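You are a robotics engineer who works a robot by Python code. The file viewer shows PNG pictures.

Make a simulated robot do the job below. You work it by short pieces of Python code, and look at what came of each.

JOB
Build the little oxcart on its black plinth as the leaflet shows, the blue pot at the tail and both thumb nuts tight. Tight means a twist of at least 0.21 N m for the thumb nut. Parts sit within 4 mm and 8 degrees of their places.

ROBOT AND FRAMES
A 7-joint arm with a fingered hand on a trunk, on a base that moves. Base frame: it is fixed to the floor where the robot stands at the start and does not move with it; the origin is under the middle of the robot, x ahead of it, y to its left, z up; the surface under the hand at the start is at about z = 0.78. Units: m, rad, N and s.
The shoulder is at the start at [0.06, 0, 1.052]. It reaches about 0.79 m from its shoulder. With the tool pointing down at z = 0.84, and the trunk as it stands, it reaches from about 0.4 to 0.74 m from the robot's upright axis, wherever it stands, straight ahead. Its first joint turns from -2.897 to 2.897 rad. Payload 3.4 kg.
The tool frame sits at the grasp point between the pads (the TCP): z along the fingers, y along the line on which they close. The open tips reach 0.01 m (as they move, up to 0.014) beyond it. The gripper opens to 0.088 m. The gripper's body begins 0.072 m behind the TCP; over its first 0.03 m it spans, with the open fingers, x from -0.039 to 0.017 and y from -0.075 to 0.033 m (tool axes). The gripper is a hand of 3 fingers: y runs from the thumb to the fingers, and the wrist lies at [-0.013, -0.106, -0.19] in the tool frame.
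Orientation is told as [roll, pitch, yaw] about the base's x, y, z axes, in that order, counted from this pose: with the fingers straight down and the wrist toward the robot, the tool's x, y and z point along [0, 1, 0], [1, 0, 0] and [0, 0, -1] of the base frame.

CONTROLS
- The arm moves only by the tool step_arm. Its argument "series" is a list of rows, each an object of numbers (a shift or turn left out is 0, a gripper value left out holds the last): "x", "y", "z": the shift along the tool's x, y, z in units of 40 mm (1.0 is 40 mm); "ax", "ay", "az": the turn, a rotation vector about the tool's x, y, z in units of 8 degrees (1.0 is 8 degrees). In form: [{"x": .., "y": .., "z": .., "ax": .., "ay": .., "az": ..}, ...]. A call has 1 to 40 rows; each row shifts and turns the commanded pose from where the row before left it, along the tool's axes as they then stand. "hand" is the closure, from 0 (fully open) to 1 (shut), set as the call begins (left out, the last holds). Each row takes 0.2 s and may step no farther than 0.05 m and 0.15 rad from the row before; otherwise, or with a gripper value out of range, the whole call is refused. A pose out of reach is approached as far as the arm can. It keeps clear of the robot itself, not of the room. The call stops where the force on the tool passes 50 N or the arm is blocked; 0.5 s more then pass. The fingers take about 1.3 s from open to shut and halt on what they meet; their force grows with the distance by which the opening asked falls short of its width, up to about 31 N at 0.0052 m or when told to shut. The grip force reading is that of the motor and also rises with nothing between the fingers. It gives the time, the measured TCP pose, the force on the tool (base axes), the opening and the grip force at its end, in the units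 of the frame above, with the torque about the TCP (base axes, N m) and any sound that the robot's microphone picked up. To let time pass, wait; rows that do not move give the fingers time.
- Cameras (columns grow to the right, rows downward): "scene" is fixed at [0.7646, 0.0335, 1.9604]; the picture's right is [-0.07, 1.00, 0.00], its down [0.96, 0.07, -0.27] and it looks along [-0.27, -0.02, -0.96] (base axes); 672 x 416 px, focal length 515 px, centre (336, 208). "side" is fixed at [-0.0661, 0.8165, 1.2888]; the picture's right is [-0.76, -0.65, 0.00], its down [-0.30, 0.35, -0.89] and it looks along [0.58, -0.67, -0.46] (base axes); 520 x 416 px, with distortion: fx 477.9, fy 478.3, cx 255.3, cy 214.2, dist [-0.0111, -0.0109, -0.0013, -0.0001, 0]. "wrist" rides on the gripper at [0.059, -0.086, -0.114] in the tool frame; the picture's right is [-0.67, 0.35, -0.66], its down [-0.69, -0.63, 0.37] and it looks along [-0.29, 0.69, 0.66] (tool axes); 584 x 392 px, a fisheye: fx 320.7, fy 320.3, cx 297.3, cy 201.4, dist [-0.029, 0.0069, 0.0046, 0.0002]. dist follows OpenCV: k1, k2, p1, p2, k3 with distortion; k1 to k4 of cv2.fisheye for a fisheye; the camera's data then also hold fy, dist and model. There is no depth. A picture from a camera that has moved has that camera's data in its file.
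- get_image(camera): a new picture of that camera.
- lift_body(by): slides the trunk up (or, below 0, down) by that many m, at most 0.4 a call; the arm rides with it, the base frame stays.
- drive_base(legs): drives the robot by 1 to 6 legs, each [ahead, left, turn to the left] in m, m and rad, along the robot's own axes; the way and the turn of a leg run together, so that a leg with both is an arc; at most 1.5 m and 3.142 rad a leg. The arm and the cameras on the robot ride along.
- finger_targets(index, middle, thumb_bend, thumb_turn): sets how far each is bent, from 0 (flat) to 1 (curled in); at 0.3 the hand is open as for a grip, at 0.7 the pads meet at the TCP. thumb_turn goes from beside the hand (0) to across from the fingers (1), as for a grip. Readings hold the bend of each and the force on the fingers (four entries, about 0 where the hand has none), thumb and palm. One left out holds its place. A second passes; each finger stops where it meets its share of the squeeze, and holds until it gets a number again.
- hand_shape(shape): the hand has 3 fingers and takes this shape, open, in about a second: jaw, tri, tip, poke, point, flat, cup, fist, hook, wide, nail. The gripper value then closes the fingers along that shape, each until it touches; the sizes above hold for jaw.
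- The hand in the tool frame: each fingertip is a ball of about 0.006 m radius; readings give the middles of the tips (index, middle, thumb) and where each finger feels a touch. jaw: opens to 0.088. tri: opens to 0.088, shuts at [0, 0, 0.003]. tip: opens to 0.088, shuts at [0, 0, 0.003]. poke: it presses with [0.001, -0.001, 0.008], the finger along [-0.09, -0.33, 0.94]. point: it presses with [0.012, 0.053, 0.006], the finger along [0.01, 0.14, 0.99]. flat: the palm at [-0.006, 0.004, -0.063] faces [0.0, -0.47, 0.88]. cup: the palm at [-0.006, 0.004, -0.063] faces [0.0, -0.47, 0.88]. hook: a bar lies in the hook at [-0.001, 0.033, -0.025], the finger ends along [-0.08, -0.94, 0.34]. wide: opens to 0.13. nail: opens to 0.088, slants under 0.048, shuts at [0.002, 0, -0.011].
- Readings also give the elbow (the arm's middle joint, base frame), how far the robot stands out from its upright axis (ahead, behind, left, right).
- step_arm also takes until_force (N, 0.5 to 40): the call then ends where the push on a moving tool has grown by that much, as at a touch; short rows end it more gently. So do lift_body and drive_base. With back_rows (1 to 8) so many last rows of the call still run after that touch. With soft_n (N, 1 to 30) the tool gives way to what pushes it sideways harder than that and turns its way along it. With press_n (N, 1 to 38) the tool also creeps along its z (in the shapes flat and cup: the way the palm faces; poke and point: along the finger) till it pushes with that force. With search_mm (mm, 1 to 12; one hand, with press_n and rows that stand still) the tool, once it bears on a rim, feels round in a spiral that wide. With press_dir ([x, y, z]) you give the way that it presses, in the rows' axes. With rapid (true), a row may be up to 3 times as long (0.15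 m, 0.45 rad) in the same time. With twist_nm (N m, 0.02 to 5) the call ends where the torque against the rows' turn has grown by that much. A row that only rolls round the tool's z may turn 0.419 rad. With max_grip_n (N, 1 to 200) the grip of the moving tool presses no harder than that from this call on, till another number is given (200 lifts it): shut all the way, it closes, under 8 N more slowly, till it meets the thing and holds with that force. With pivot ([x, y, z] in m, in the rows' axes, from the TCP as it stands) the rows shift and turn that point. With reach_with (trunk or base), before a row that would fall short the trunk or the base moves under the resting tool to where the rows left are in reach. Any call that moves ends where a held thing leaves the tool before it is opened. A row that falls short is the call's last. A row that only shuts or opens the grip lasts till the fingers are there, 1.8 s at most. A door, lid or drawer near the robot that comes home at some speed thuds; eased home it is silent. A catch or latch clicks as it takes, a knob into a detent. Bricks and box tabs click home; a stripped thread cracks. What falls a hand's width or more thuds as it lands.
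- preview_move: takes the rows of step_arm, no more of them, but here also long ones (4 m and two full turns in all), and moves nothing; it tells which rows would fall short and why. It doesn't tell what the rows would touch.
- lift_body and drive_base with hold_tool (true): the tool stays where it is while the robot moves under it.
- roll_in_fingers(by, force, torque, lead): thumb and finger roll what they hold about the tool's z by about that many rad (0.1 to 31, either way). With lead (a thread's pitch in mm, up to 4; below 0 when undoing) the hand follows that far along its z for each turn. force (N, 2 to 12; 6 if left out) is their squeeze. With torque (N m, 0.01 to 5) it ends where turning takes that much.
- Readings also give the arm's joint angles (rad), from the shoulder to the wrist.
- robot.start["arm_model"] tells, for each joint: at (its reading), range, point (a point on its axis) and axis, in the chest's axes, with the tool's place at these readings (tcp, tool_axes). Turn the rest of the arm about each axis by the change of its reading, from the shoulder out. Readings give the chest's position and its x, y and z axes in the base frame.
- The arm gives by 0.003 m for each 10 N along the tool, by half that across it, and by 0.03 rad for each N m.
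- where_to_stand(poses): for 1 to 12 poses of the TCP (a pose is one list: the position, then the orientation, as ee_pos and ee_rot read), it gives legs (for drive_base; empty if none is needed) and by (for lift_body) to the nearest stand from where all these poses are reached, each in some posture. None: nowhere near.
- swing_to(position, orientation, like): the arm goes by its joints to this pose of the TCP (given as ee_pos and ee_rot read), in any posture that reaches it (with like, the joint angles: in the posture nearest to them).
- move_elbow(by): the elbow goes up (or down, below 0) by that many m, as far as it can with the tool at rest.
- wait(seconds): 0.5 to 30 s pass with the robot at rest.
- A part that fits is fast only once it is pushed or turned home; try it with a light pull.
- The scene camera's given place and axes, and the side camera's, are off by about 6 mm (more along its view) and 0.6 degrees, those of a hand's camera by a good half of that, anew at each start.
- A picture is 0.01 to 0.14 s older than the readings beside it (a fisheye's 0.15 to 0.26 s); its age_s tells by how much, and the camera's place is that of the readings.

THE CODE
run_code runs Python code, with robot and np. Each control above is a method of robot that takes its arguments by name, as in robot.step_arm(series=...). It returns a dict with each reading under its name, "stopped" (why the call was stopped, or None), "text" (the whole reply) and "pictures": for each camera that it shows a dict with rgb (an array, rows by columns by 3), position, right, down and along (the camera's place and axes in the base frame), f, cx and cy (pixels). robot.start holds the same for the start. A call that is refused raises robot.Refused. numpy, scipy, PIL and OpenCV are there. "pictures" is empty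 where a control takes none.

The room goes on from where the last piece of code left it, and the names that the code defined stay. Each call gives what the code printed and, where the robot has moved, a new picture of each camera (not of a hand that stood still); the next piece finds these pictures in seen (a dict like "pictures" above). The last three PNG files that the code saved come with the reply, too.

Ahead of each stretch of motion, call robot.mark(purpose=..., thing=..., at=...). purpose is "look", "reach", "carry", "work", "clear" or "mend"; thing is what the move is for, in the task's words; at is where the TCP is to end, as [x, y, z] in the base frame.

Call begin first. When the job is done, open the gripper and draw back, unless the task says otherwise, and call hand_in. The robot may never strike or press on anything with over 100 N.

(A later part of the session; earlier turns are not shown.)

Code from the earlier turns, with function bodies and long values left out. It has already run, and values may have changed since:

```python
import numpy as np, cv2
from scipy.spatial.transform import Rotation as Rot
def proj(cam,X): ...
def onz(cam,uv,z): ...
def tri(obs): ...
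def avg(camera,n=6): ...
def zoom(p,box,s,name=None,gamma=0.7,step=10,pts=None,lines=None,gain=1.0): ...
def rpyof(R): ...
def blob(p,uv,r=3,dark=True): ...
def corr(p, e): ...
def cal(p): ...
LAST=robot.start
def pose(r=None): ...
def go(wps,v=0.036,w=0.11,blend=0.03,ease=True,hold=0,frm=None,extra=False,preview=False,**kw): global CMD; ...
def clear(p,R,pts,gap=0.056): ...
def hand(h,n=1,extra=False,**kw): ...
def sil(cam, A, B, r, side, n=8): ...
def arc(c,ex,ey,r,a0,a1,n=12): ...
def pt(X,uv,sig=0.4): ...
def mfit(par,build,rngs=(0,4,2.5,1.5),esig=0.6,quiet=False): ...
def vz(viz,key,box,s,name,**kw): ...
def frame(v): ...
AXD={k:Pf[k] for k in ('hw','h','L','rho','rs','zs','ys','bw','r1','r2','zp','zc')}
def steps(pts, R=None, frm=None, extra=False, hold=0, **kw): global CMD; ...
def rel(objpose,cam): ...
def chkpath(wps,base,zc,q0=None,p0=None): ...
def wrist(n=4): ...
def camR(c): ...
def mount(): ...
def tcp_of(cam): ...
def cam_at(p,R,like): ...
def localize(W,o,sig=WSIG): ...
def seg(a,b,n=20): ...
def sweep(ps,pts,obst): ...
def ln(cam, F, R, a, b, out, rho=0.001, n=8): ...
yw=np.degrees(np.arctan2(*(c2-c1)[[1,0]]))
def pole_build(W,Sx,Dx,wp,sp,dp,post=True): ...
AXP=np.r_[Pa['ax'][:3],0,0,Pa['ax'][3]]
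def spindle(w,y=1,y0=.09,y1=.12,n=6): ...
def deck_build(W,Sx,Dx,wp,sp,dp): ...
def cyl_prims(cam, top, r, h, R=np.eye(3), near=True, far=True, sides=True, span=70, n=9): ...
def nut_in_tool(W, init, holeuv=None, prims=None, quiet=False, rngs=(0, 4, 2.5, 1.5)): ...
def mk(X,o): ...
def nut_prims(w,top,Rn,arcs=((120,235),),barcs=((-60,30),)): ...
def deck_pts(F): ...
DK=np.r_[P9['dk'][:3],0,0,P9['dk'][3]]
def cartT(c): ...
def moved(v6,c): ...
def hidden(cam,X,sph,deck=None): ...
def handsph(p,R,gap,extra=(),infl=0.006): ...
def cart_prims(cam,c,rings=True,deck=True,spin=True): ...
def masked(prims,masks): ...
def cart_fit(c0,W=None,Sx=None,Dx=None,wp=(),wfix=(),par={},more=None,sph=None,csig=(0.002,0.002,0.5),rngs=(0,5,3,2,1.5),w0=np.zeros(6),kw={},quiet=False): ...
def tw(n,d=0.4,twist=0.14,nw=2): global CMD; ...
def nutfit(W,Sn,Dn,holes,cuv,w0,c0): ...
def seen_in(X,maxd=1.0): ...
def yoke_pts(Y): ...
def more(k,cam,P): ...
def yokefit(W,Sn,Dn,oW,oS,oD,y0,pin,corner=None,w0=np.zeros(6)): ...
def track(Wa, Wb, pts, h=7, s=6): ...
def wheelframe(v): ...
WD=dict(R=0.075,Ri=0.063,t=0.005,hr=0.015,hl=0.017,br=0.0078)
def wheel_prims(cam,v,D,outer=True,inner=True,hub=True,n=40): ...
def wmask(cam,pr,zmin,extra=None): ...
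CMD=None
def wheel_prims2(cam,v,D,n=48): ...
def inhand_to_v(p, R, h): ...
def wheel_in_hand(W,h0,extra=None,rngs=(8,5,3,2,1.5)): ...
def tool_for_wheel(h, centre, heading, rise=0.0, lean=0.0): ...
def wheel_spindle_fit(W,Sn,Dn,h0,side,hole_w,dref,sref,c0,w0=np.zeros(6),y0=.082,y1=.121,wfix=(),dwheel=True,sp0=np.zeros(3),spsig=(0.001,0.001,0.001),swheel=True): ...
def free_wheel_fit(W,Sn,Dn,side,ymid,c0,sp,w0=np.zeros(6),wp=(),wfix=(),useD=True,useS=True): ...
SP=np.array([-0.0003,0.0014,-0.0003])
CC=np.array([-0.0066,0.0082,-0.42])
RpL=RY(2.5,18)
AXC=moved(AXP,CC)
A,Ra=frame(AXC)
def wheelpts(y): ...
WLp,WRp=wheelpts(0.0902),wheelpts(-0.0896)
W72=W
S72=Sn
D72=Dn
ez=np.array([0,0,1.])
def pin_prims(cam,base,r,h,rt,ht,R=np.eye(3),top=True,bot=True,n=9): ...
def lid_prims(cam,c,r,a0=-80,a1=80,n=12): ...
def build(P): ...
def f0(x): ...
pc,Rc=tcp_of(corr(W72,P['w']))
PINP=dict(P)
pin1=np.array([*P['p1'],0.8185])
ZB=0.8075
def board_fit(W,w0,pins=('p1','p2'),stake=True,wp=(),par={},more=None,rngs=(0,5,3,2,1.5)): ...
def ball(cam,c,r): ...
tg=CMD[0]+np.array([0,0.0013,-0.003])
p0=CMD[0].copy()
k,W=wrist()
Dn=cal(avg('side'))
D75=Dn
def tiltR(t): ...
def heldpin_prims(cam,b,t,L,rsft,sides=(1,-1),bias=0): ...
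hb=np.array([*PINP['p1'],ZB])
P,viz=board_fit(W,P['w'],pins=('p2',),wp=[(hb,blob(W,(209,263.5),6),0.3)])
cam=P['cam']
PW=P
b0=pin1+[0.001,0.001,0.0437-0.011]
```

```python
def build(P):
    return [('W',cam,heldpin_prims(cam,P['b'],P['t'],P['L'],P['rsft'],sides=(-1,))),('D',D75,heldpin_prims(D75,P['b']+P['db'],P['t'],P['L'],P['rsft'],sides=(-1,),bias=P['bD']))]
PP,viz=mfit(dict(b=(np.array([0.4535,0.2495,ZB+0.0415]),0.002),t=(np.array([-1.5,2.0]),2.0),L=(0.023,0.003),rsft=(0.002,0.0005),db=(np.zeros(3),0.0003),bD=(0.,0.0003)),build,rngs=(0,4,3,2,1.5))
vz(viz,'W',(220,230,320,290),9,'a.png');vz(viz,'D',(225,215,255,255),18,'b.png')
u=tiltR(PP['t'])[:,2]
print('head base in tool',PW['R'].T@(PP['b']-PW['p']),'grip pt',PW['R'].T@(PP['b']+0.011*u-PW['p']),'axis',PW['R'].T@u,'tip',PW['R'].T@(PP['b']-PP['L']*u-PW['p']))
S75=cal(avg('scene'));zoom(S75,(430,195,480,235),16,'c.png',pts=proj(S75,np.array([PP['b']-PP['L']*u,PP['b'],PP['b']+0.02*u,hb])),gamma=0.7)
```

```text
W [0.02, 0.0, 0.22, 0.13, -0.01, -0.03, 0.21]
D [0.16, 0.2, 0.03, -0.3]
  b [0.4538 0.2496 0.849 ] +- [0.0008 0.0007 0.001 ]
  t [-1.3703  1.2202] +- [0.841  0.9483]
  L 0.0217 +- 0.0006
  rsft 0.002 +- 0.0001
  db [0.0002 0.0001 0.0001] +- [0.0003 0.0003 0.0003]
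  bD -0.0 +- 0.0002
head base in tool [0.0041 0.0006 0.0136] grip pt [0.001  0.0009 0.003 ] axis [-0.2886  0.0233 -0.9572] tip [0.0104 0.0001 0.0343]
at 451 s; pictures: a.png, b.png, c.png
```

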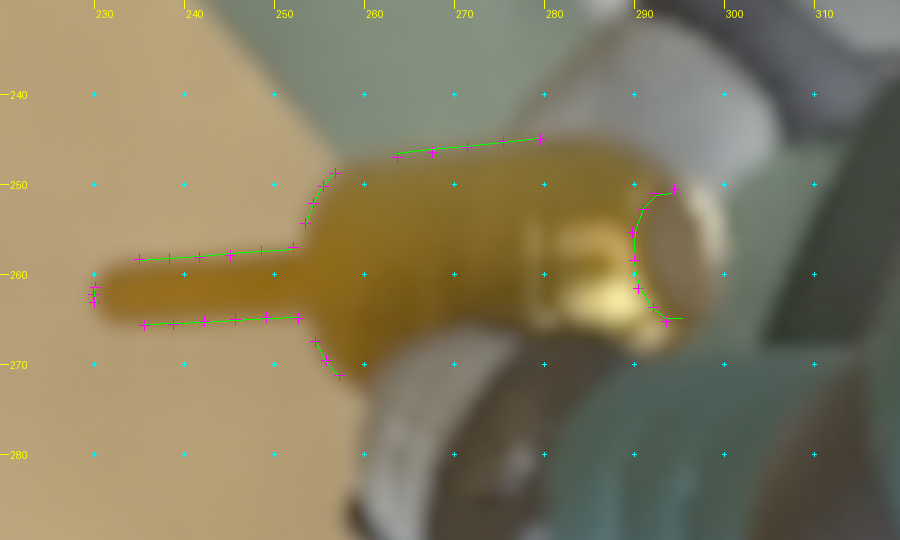

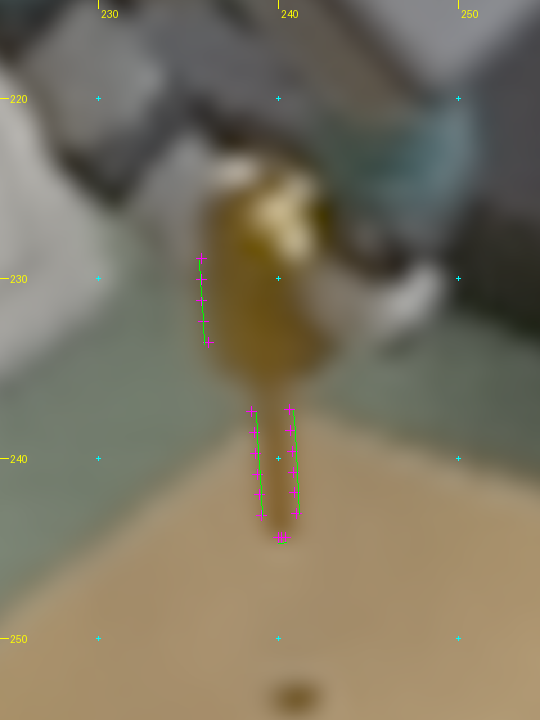

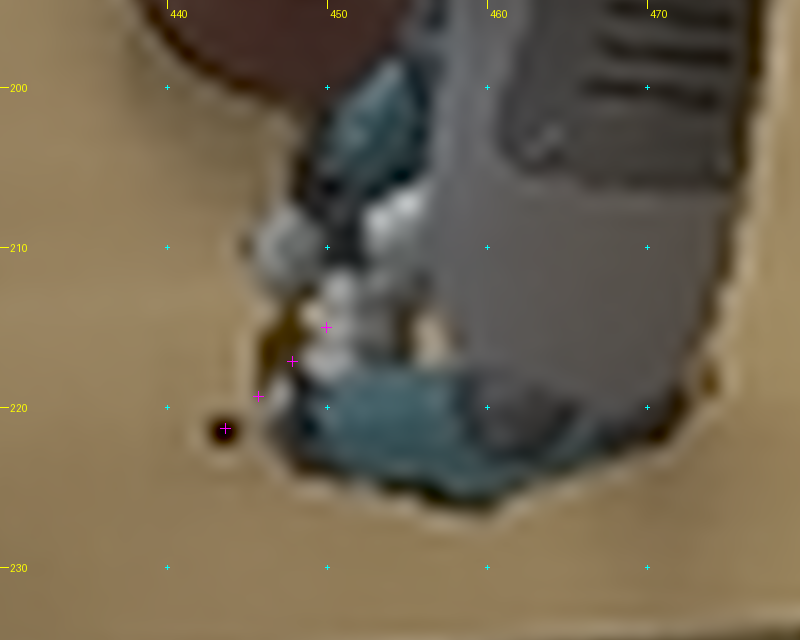

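```python
bT=PW['R'].T@(PP['b']-PW['p']);uT=PW['R'].T@u;LP=0.022
tipT=bT-PP['L']*uT
holeL=A(0,0.1151,AXD['zs']+0.0065)+SP;print(holeL,Ra[:,2],AXC)
def align(R,uT,up):
    a=R@uT;ax=np.cross(a,up);return Rot.from_rotvec(ax/np.linalg.norm(ax)*np.arcsin(np.linalg.norm(ax))).as_matrix()@R
Rn=align(RpL,uT,ez);print(np.degrees(rpyof(Rn)))
off=np.array([0.0005,0.003,-0.0005])
hv=holeL+[0,0,0.008]-Rn@tipT-off;print(hv)
fin=holeL-Rn@bT
print(clear(fin,Rn,WLp,0.010),clear(hv+off,Rn,WLp,0.010))
wps=[(np.array([0.448,0.225,0.915]),RpL),(np.array([hv[0]+0.002,hv[1]+0.02,hv[2]+0.008]),Rn),(hv,Rn)]
ps=go(wps,v=0.025,preview=True)
print([clear(p+off,R,WLp,0.01)[0] for p,R in ps],[np.round((p+R@tipT)[1:],3).tolist() for p,R in ps])
```

```text
[0.4282 0.1275 0.8823] [0. 0. 1.] [0.4334 0.0111 0.8613 0.     0.     2.4438]
[-16.7792  -1.3365   2.4858]
[0.4268 0.1244 0.9266]
(np.float64(1.6), np.int64(1)) (np.float64(0.7), np.int64(4))
8 every row is in reach
fingertips at the last pose, as now bent (base frame): [[0.437, 0.125, 0.923], [0.424, 0.132, 0.975], [0.416, 0.124, 0.924]]
[np.float64(113.1), np.float64(107.3), np.float64(95.7), np.float64(74.8), np.float64(52.1), np.float64(28.7), np.float64(10.3), np.float64(0.7)] [[0.242, 0.837], [0.234, 0.855], [0.22, 0.874], [0.199, 0.885], [0.176, 0.891], [0.152, 0.894], [0.134, 0.894], [0.124, 0.891]]
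at 451 s; pictures: scene, wrist, side
```

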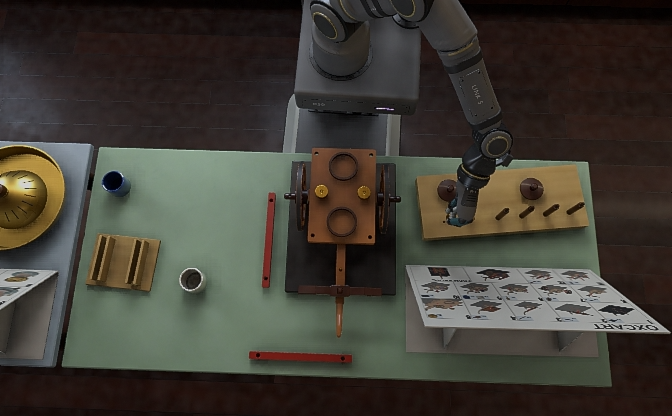

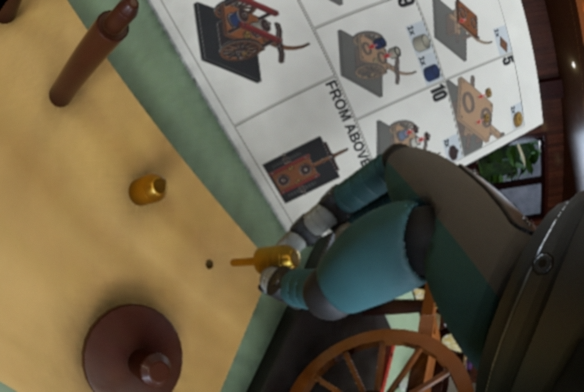

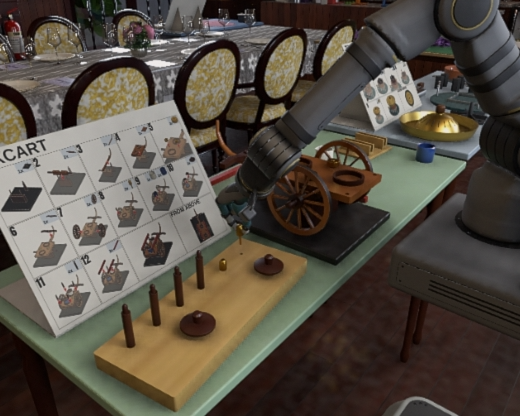

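```python
for z in (0.02,0.03,0.04):
    for uv in ((448.7,215),(448.3,220),(445.2,210)):
        X=onz(S75,uv,PW['p'][2]+z);print(z,uv,np.round(X-PP['b'],4),np.round(PW['R'].T@(X-PW['p']),4))
print('tip72',[np.round(np.array(tcp_of(corr(W72,PINP['w']))[1]).T@(tri([(S72,a),(D72,b)])[0]-pc),4) for a,b in (((448.7,214),(235.5,222.5)),((447.5,225),(227,217)))])
yw=(WLp-A(0,0,0))@Ra[:,1];zw=WLp[:,2]
for z in np.arange(0.88,0.955,0.01): print(round(z,3),np.round(yw[(zw>z)&(zw<z+0.01)].max(),4))
```

```text
Traceback (most recent call last):
  File "code160", line 3, in <module>
    X=onz(S75,uv,PW['p'][2]+z);print(z,uv,np.round(X-PP['b'],4),np.round(PW['R'].T@(X-PW['p']),4))
                                                                         ~~~~~~~~~^^~~~~~~~~~~
ValueError: matmul: Input operand 1 has a mismatch in its core dimension 0, with gufunc signature (n?,k),(k,m?)->(n?,m?) (size 1 is different from 3)
at 451 s; pictures: none, as the robot has not moved
```

```python
for z in (0.02,0.03,0.04):
    for uv in ((448.7,215),(448.3,220),(445.2,210)):
        X=onz(S75,uv,PW['p'][2]+z).ravel();print(z,uv,np.round(X-PP['b'],4),np.round(PW['R'].T@(X-PW['p']),4))
yw=(WLp-A(0,0,0))@Ra[:,1];zw=WLp[:,2]
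for z in np.arange(0.88,0.95,0.01): print(round(z,3),np.round(yw[(zw>z)&(zw<z+0.01)].max(),4))
```

```text
0.02 (448.7, 215) [ 0.0047 -0.005   0.0342] [-0.0115  0.0051 -0.0173]
0.02 (448.3, 220) [ 0.0159 -0.0057  0.0342] [-0.0126  0.0163 -0.0169]
0.02 (445.2, 210) [-0.0059 -0.0128  0.0342] [-0.0184 -0.0058 -0.015 ]
0.03 (448.7, 215) [ 0.0075 -0.007   0.0442] [-0.0166  0.0079 -0.0261]
0.03 (448.3, 220) [ 0.0186 -0.0077  0.0442] [-0.0177  0.019  -0.0258]
0.03 (445.2, 210) [-0.003  -0.0147  0.0442] [-0.0234 -0.003  -0.0239]
0.04 (448.7, 215) [ 0.0104 -0.009   0.0542] [-0.0217  0.0106 -0.035 ]
0.04 (448.3, 220) [ 0.0214 -0.0097  0.0542] [-0.0228  0.0216 -0.0346]
0.04 (445.2, 210) [-0.0001 -0.0166  0.0542] [-0.0285 -0.0001 -0.0328]
0.88 0.1049
0.89 0.1049
0.9 0.0964
0.91 0.0964
0.92 0.0964
0.93 0.0964
0.94 0.0964
at 451 s; pictures: none, as the robot has not moved
```

```python
r=go(wps,v=0.025,hold=2)
k,W=wrist();print(k,LAST['fingertips'],LAST['touch'])
Dn=cal(avg('side'));Sn=cal(avg('scene'))
zoom(W,(180,220,310,310),8,'a.png',step=10,gamma=0.6,pts=proj(W,holeL));print(proj(W,holeL),proj(Dn,holeL),proj(Sn,holeL))
u0,v0=proj(Dn,holeL)[0].astype(int);zoom(Dn,(u0-30,v0-40,u0+30,v0+20),13,'b.png',step=10,gamma=0.6)
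u0,v0=proj(Sn,holeL)[0].astype(int);zoom(Sn,(u0-25,v0-25,u0+25,v0+25),14,'c.png',step=10,gamma=0.6)
```

```text
t 453.3 stop None pos [0.4276, 0.1238, 0.9265] rpy [-16.73  -1.43   2.52] F [0.2, 0.6, 0.1] T [0.01, -0.02, 0.0] gap 0.0098 grip 8.5 q [-0.84  0.07 -0.19  2.29 -1.11  0.64  1.4 ]
  rows 10 err mm [ 0.8 -0.6 -0.1] deg [ 0.05 -0.09  0.04]
W76 [[0.0011, 0.0097, 0.0029], [-0.0068, -0.0022, -0.0501], [0.0008, -0.0107, 0.0023]] [[0.0025, 0.0061, 0.0038], None, [0.0018, -0.0062, 0.0019]]
[[219.3724 257.4415]] [[290.8803 200.3109]] [[394.9722 197.8558]]
at 453 s; pictures: scene, wrist, side, a.png, b.png, c.png
```

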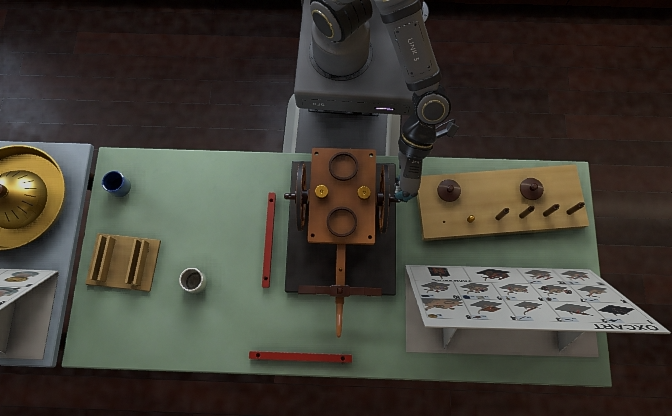

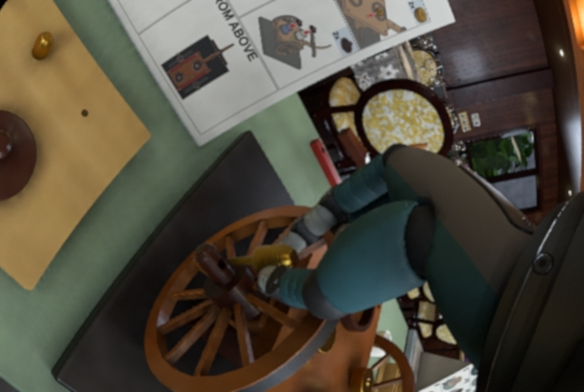

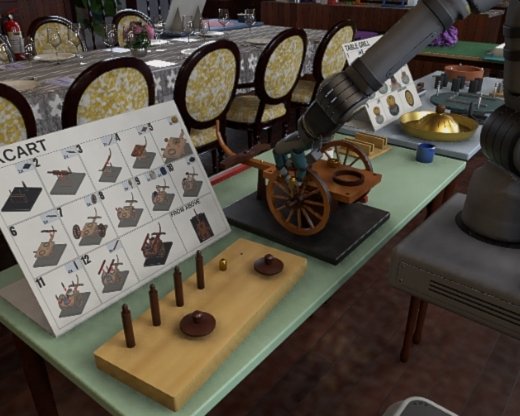

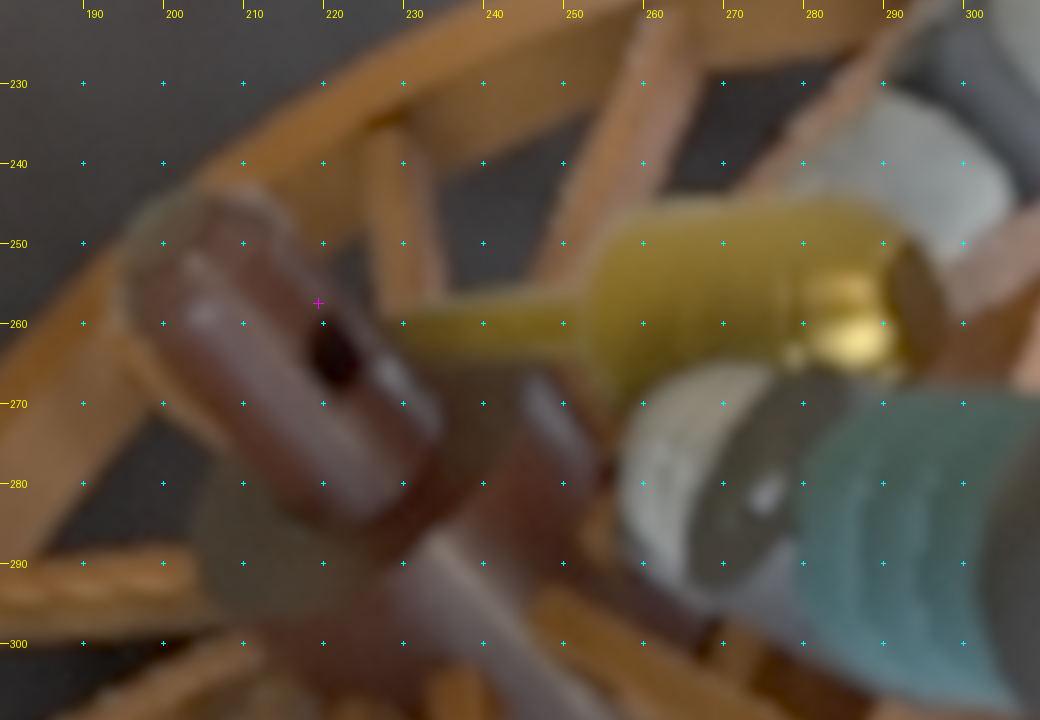

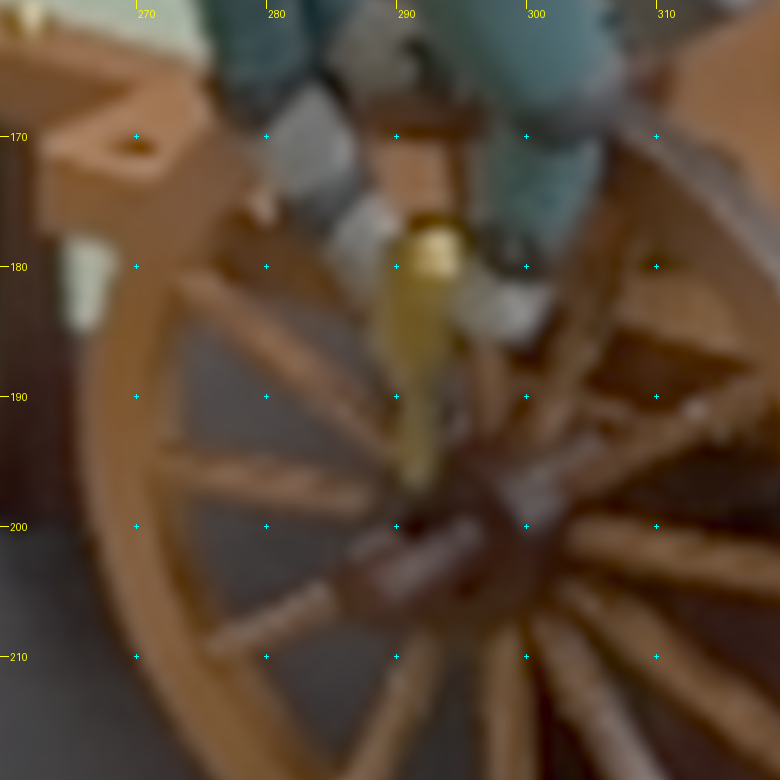

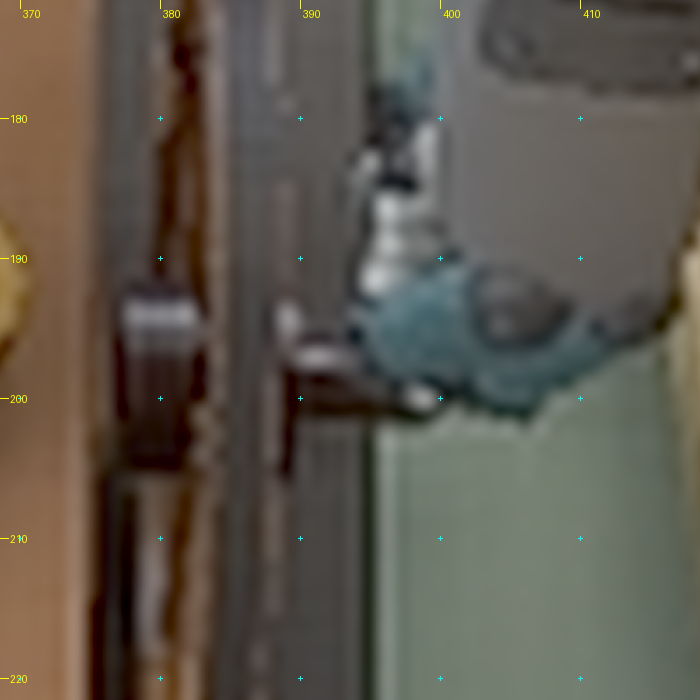

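```python
W76=W;D76=Dn;S76=Sn
uh=blob(W,(221.5,264.3),6);ub=blob(W,(85,113),6);print(uh,ub,proj(W,hb))
def more(k,cam,P):
    o=[]
    if k=='W':
        o+=pin_prims(cam,[*PINP['p2'],ZB],PINP['r'],0.013,PINP['rt'],PINP['ht'],top=False)
        o+=[pt(holeL+P['h'],uh,0.4)]
    return o
P,viz=cart_fit(CC,W,Sn,Dn,wfix=[(hb,ub,0.4)],par=dict(h=(np.zeros(3),np.array([0.001,0.001,0.0005]))),more=more,csig=(0.0005,0.0005,0.1),w0=np.array([-0.002,-0.002,-0.002,0,0,0]),kw=dict(spin=False))
vz(viz,'W',(0,0,420,392),2.5,'a.png')
```

```text
(np.float64(221.48), np.float64(264.23)) (np.float64(84.29), np.float64(112.67)) [[ 82.9875 106.9412]]
W [-0.01, 0.06, -0.15, [0.2, -0.2], -0.06, 0.11, -0.02, [-0.0, -0.1]]
S [-0.02, 0.13, 0.03, -0.02, 0.18, -0.16, 0.15, -1.0, -0.85, -0.64]
D [-0.21, -0.07, -0.58, 0.07, -0.01, 0.02]
  c [-0.0064  0.0078 -0.3461] +- [0.0002 0.0001 0.0732]
  h [-0.0004 -0.0004  0.    ] +- [0.0005 0.0005 0.0005]
  w [-0.0005 -0.0039 -0.002  -0.0012 -0.0005 -0.0003] +- [0.0007 0.0006 0.0003 0.0018 0.0021 0.0019]
tcp [0.427  0.128  0.9274] [-16.87  -1.36   2.43] vs cmd [0.2 3.6 0.8] vs read [-0.6  4.2  0.9]
at 453 s; pictures: a.png
```

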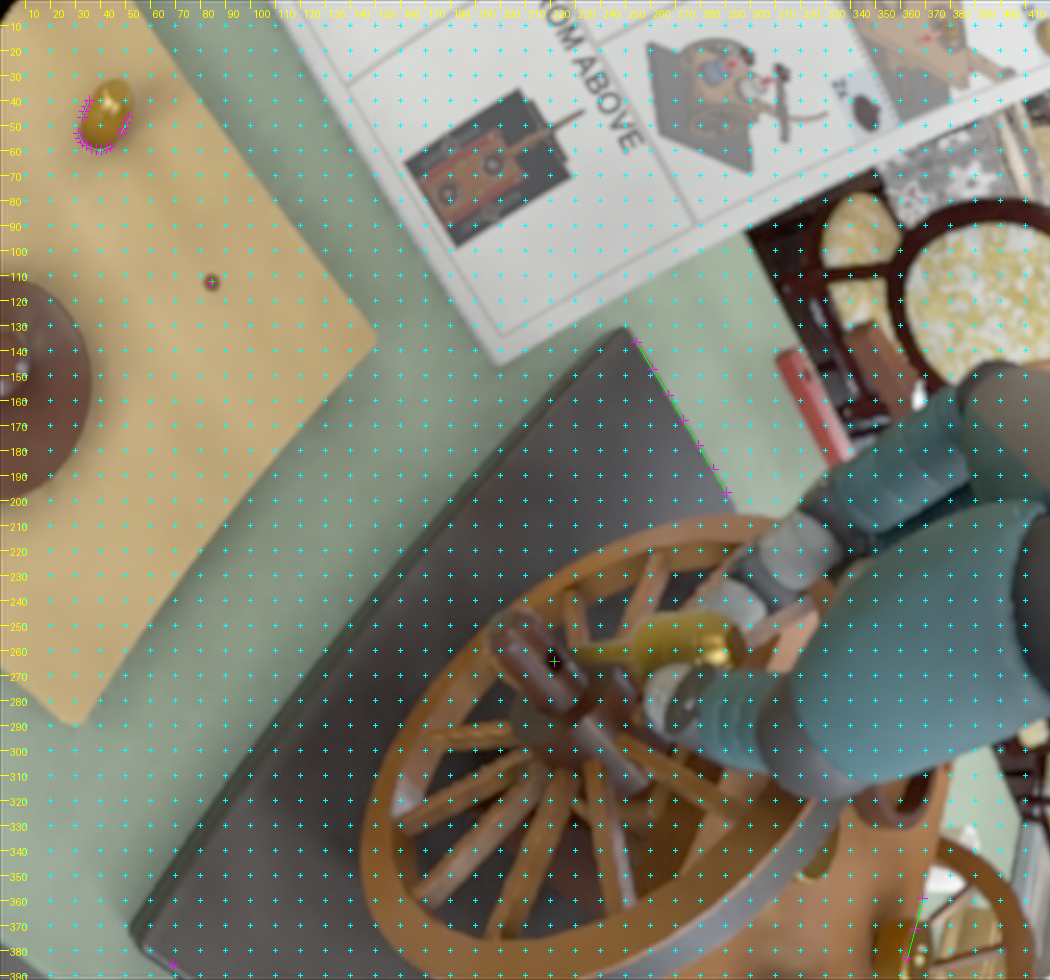

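```python
def spin_fit(W,Sn,Dn,side,ymid,hole,uh,w0,wfix=(),useD=True,useS=True,sp=SP,extra=None):
    c0=CC;A0,Ra0=frame(moved(AXP,c0));v0=np.r_[A0(0,side*ymid,AXD['zs'])+sp,moved(AXP,c0)[5]+90,0];p,R=pose();sph=handsph(p,R,LAST['finger_gap'],infl=0.003);dk=moved(DK,c0)
    cams={'W':corr(W,w0),'S':Sn if useS else None,'D':Dn if useD else None};M={}
    for k_,c_ in cams.items():
        if c_ is not None:
            M[k_]=[~hidden(c_,q[1],sph,dk) for q in wheel_prims2(c_,v0,WD)];M[k_][2][:]=False
            if k_=='S': M[k_][1][:]=False;M[k_][3][:]=False
    def more(k,cam,P):
        A,Ra=frame(moved(AXP,P['c']));v=np.r_[A(P['dx'],side*P['ym'],AXD['zs']+P['dz'])+sp,moved(AXP,P['c'])[5]+90+P['an'][0],P['an'][1]]
        o=masked(wheel_prims2(cam,v,WD),M[k]) if k in M else []
        if k=='W' and uh is not None: o+=[pt(hole+P['h'],uh,0.3)]
        if extra: o+=extra(k,cam,P)
        return o
    return cart_fit(c0,W,Sn,Dn,(),wfix,par=dict(ym=(ymid,0.001),dx=(0.,0.0005),dz=(-0.0005,0.0005),an=(np.zeros(2),2.),h=(np.zeros(3),np.array([0.001,0.001,0.0004]))),more=more,csig=(0.0004,0.0004,0.15),w0=w0,kw=dict(spin=False),rngs=(0,4,3,2,1.5))
P,viz=spin_fit(W,Sn,Dn,1,0.0902,holeL,uh,P['w'],wfix=[(hb,ub,0.4)],extra=lambda k,cam,P:pin_prims(cam,[*PINP['p2'],ZB],PINP['r'],0.013,PINP['rt'],PINP['ht'],top=False) if k=='W' else [])
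vz(viz,'W',(120,180,420,392),3.5,'a.png')
def pin_fit(cam,p,R,bT,uT,Dn=None,sb=0.0007):
    b0=p+R@bT;u0=R@uT;t0=np.degrees([-u0[1],u0[0]])
    def build(Q):
        o=[('W',cam,heldpin_prims(cam,Q['b'],Q['t'],0.0217,0.002,sides=(-1,)))]
        if Dn is not None: o.append(('D',Dn,heldpin_prims(Dn,Q['b']+Q['db'],Q['t'],0.0217,0.002,sides=(-1,))))
        return o
    Q,viz=mfit(dict(b=(b0,sb),t=(t0,1.0),db=(np.zeros(3),0.0004)),build,rngs=(0,3,2,1.5))
    u=tiltR(Q['t'])[:,2];Q['tip']=Q['b']-0.0217*u;Q['bT']=R.T@(Q['b']-p);Q['uT']=R.T@u;Q['tipT']=R.T@(Q['tip']-p)
    print('tip',Q['tip'],'tipT',Q['tipT'],'tilt',Q['t']);return Q,viz
Q,viz2=pin_fit(P['cam'],P['p'],P['R'],bT,uT,Dn)
vz(viz2,'W',(210,230,310,290),9,'b.png',gamma=0.5);vz(viz2,'D',(275,170,310,210),18,'c.png',gamma=0.5)
print('hole',holeL+P['h'],'hole-tip',(holeL+P['h']-Q['tip'])*1000)
```

```text
W [-0.02, 0.36, -0.02, [0.1, -0.1], -0.22, 0.28, 0.26, [-0.0, -0.0], 0.01, 0.19, -0.06]
S [-0.01, 0.15, 0.02, -0.01, 0.16, -0.15, 0.14, -1.01, -0.83, -0.65, -0.16]
D [-0.22, -0.06, -0.58, 0.08, -0.0, 0.01, -0.2, -0.04, 0.04]
  c [-0.0063  0.0078 -0.3407] +- [0.0002 0.0001 0.0847]
  ym 0.0909 +- 0.0002
  dx 0.0004 +- 0.0002
  dz -0.0011 +- 0.0002
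  an [0.1479 0.329 ] +- [0.1444 0.108 ]
  h [-0.     -0.0004  0.    ] +- [0.0004 0.0003 0.0004]
  w [-0.0001 -0.0042 -0.0016 -0.0009 -0.0022 -0.0016] +- [0.0004 0.0004 0.0002 0.0016 0.0014 0.0012]
tcp [0.4275 0.1279 0.9274] [-16.86  -1.26   2.49] vs cmd [0.8 3.6 0.8] vs read [-0.1  4.1  0.9]
W [0.19, -0.01, -1.11, 0.32, -0.8, -1.3, 0.47]
D [-0.27, -0.67, 0.08, 0.16]
  b [0.4287 0.1284 0.9134] +- [0.0004 0.0003 0.0004]
  t [-0.0907 -0.5084] +- [0.421  0.4379]
  db [-0.0008 -0.0005 -0.0001] +- [0.0003 0.0004 0.0004]
tip [0.4289 0.1284 0.8917] tipT [0.0107 0.0006 0.0341] tilt [-0.0907 -0.5084]
hole [0.4282 0.1271 0.8824] hole-tip [-0.7024 -1.3487 -9.3288]
at 453 s; pictures: a.png, b.png, c.png
```

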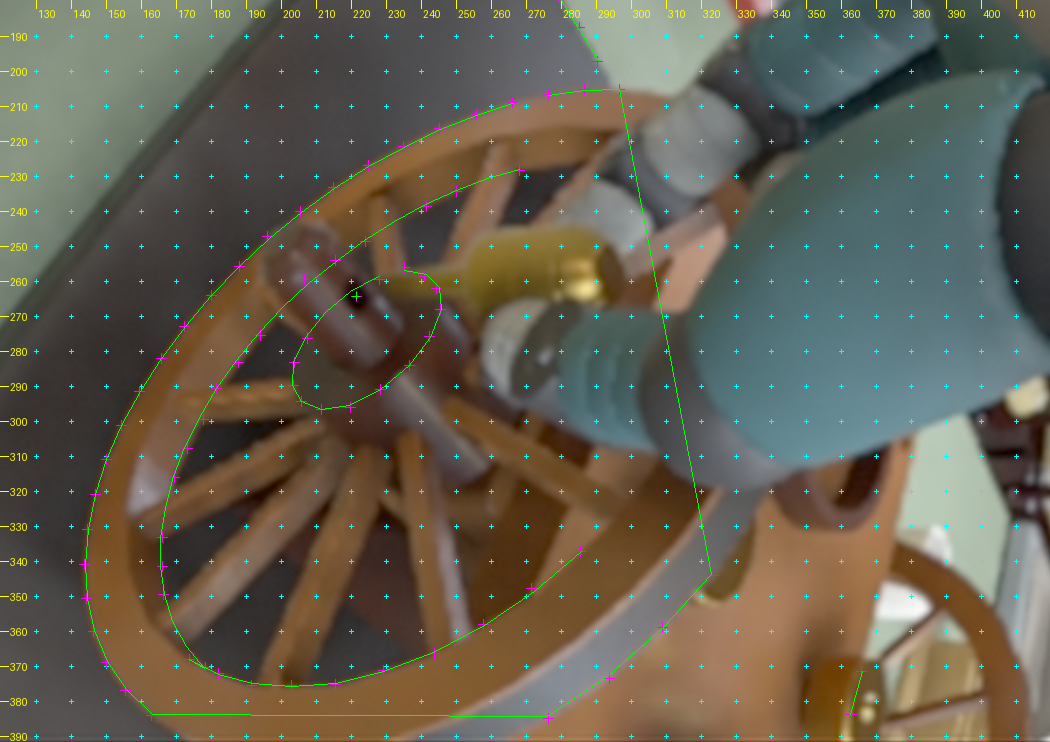

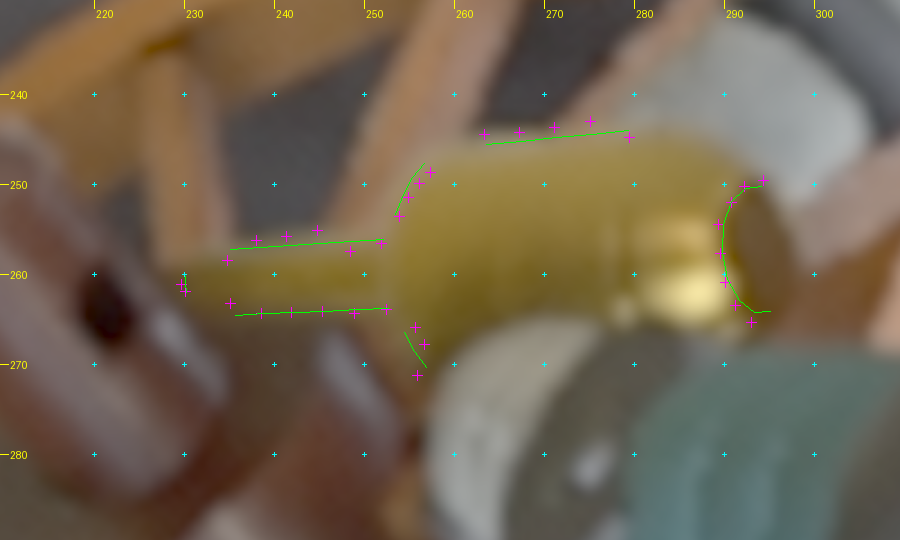

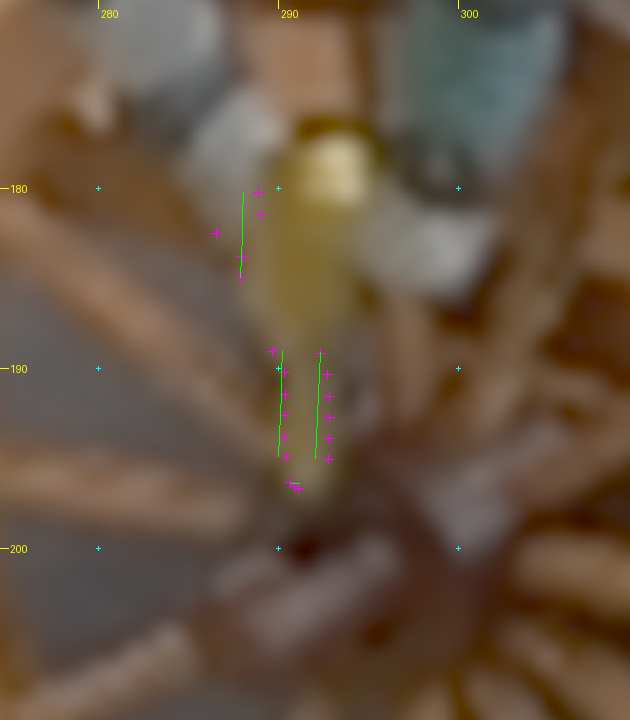

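```python
p0=CMD[0].copy();PL0=P;QL0=Q
r=steps([p0+[-0.0007,-0.0012,-0.003],p0+[-0.0007,-0.0012,-0.0075]],hold=2,until_force=3.5)
k,W=wrist(6);print(k,LAST['fingertips'],LAST['touch'])
Dn=cal(avg('side'));Sn=cal(avg('scene'))
zoom(W,(205,235,275,290),13,'a.png',step=10,gamma=0.55)
zoom(Dn,(275,175,310,215),18,'b.png',step=10,gamma=0.55)
```

```text
t 454.2 stop None pos [0.4256, 0.1229, 0.92] rpy [-16.73  -1.43   2.52] F [0.2, 0.0, -0.7] T [0.0, 0.02, 0.0] gap 0.0098 grip 8.1 q [-0.84  0.09 -0.19  2.3  -1.13  0.63  1.43]
  err mm [-0.5 -0.3  0.9] ff [6.9, 0.0, 0.0, 0.0, 6.7, 0.0] meanF [0.06, -0.3, -0.36]
W77 [[0.0011, 0.0097, 0.0029], [-0.0068, -0.0022, -0.0501], [0.0008, -0.0107, 0.0023]] [[0.0021, 0.0056, 0.0033], None, [0.0018, -0.0071, 0.0019]]
at 454 s; pictures: scene, wrist, side, a.png, b.png
```

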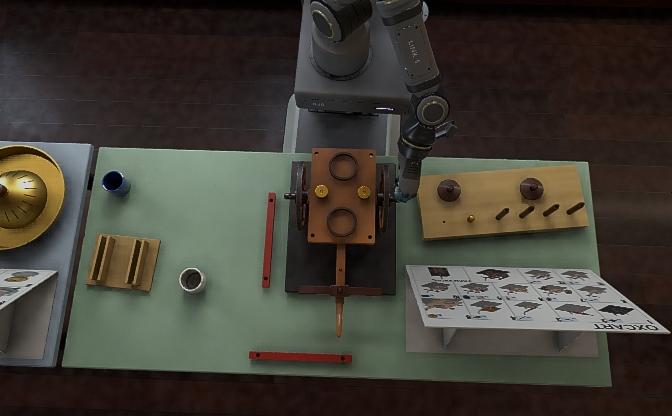

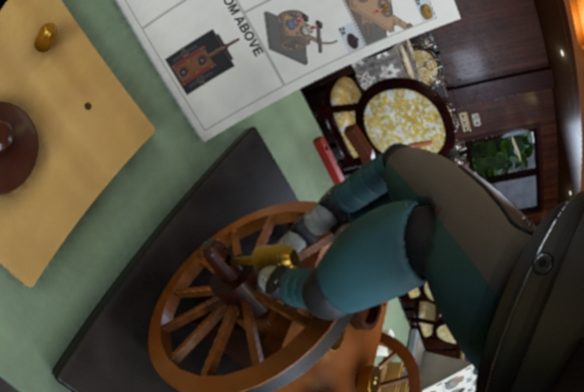

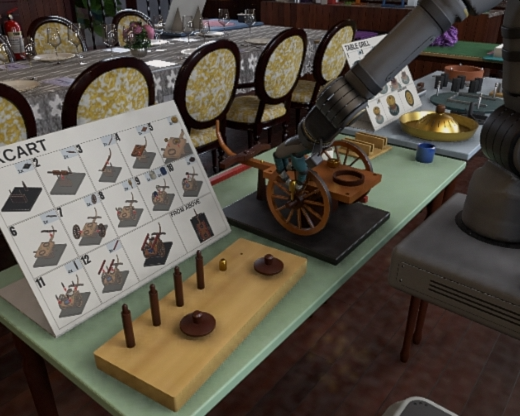

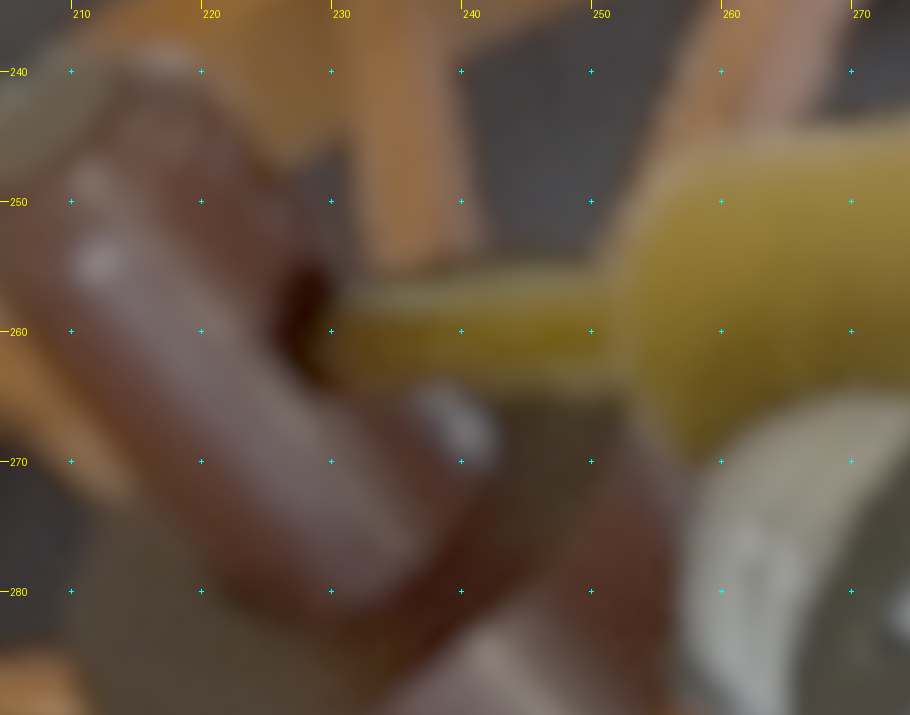

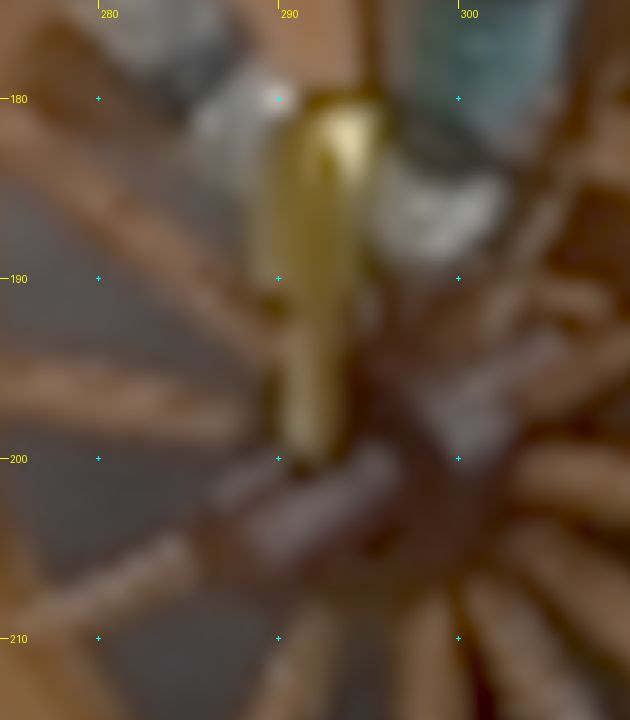

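```python
W77=W
p0=CMD[0].copy()+[0.0004,0.0002,0]
r=steps([p0+[0,0,-z] for z in (0.001,0.002,0.003,0.004,0.005,0.0065,0.008)],hold=2,until_force=3.0)
k,W=wrist(6);print(k,LAST['fingertips'],LAST['touch'])
Dn=cal(avg('side'))
zoom(W,(215,235,305,290),11,'a.png',step=10,gamma=0.55)
zoom(Dn,(275,175,310,215),18,'b.png',step=10,gamma=0.55)
```

```text
t 456.2 stop None pos [0.4279, 0.1244, 0.9111] rpy [-16.73  -1.43   2.52] F [-0.6, -0.6, -0.2] T [0.03, -0.03, -0.01] gap 0.0098 grip 7.9 q [-0.84  0.11 -0.19  2.3  -1.17  0.61  1.48]
  err mm [ 1.4  1.  -0. ] ff [7.1, 0.0, 0.1, 0.1, 6.5, 0.0] meanF [0.24, -0.13, 0.48]
W78 [[0.0011, 0.0097, 0.0029], [-0.0068, -0.0022, -0.0501], [0.0008, -0.0107, 0.0023]] [[0.0019, 0.0062, 0.0036], None, [0.0017, -0.0071, 0.0023]]
at 456 s; pictures: scene, wrist, side, a.png, b.png
```

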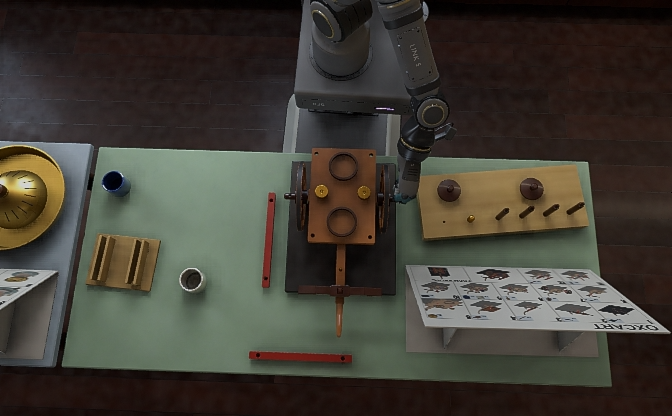

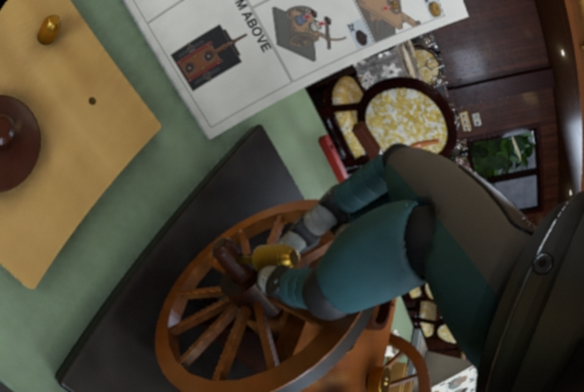

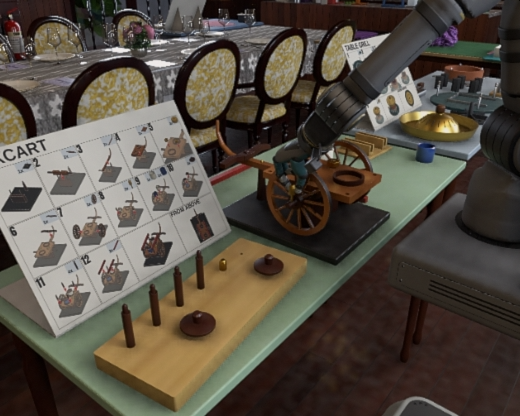

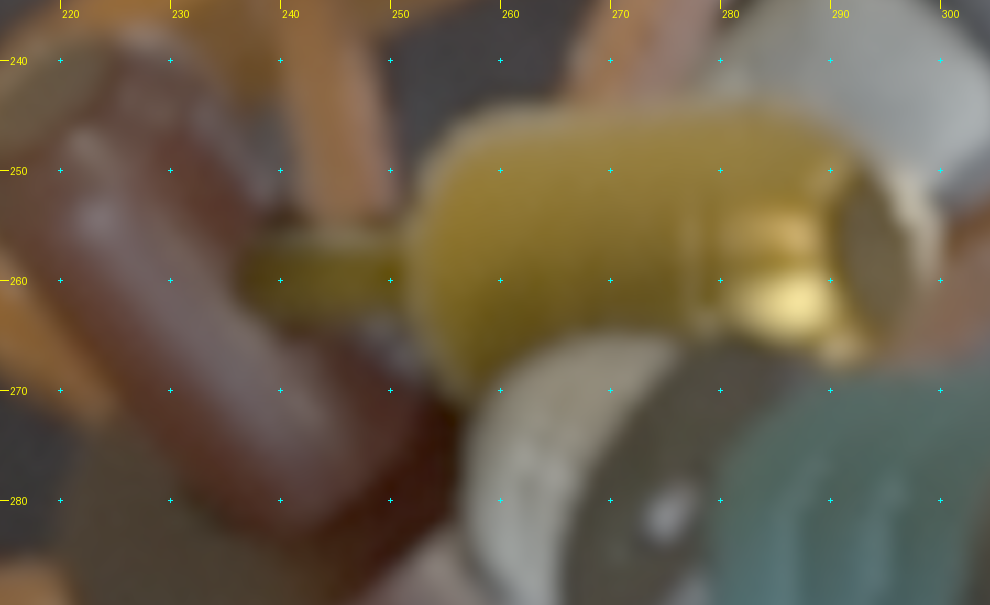

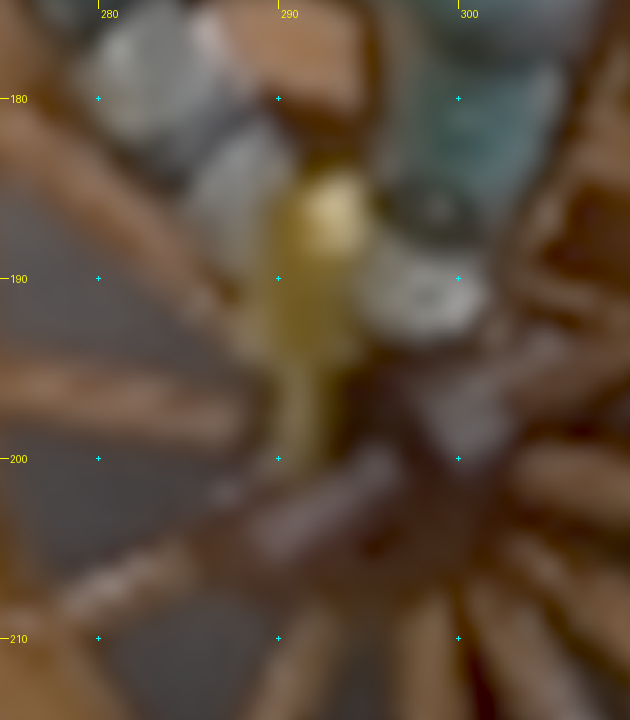

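```python
p0=CMD[0].copy()
r=steps([p0+[0,0,-z] for z in (0.003,0.006,0.009,0.0115,0.0135,0.0148,0.016,0.017)],hold=2,until_force=3.0)
k,W=wrist(6);print(k,LAST['fingertips'],LAST['touch'])
Dn=cal(avg('side'))
zoom(W,(215,225,315,295),10,'a.png',step=10,gamma=0.55)
zoom(Dn,(275,175,310,215),18,'b.png',step=10,gamma=0.55)
```

```text
t 458.8 stop stopped in row 10: the force on the tool changed by as much as was asked; the commanded pose now lies on the row's line, as far along as the tool got pos [0.4259, 0.1236, 0.8942] rpy [-16.73  -1.43   2.52] F [1.2, -0.1, 1.7] T [-0.01, 0.0, 0.01] gap 0.0098 grip 8.4 q [-0.85  0.16 -0.2   2.31 -1.23  0.58  1.56]
  err mm [-0.6  0.2  0.1] ff [8.0, 0.0, 0.1, 0.0, 6.4, 0.0] meanF [1.08, -1.29, 1.52]
W79 [[0.0011, 0.0097, 0.0029], [-0.0068, -0.0022, -0.0501], [0.0008, -0.0107, 0.0023]] [[0.0027, 0.0072, 0.0027], None, [0.0017, -0.0069, 0.0023]]
at 459 s; pictures: scene, wrist, side, a.png, b.png
```

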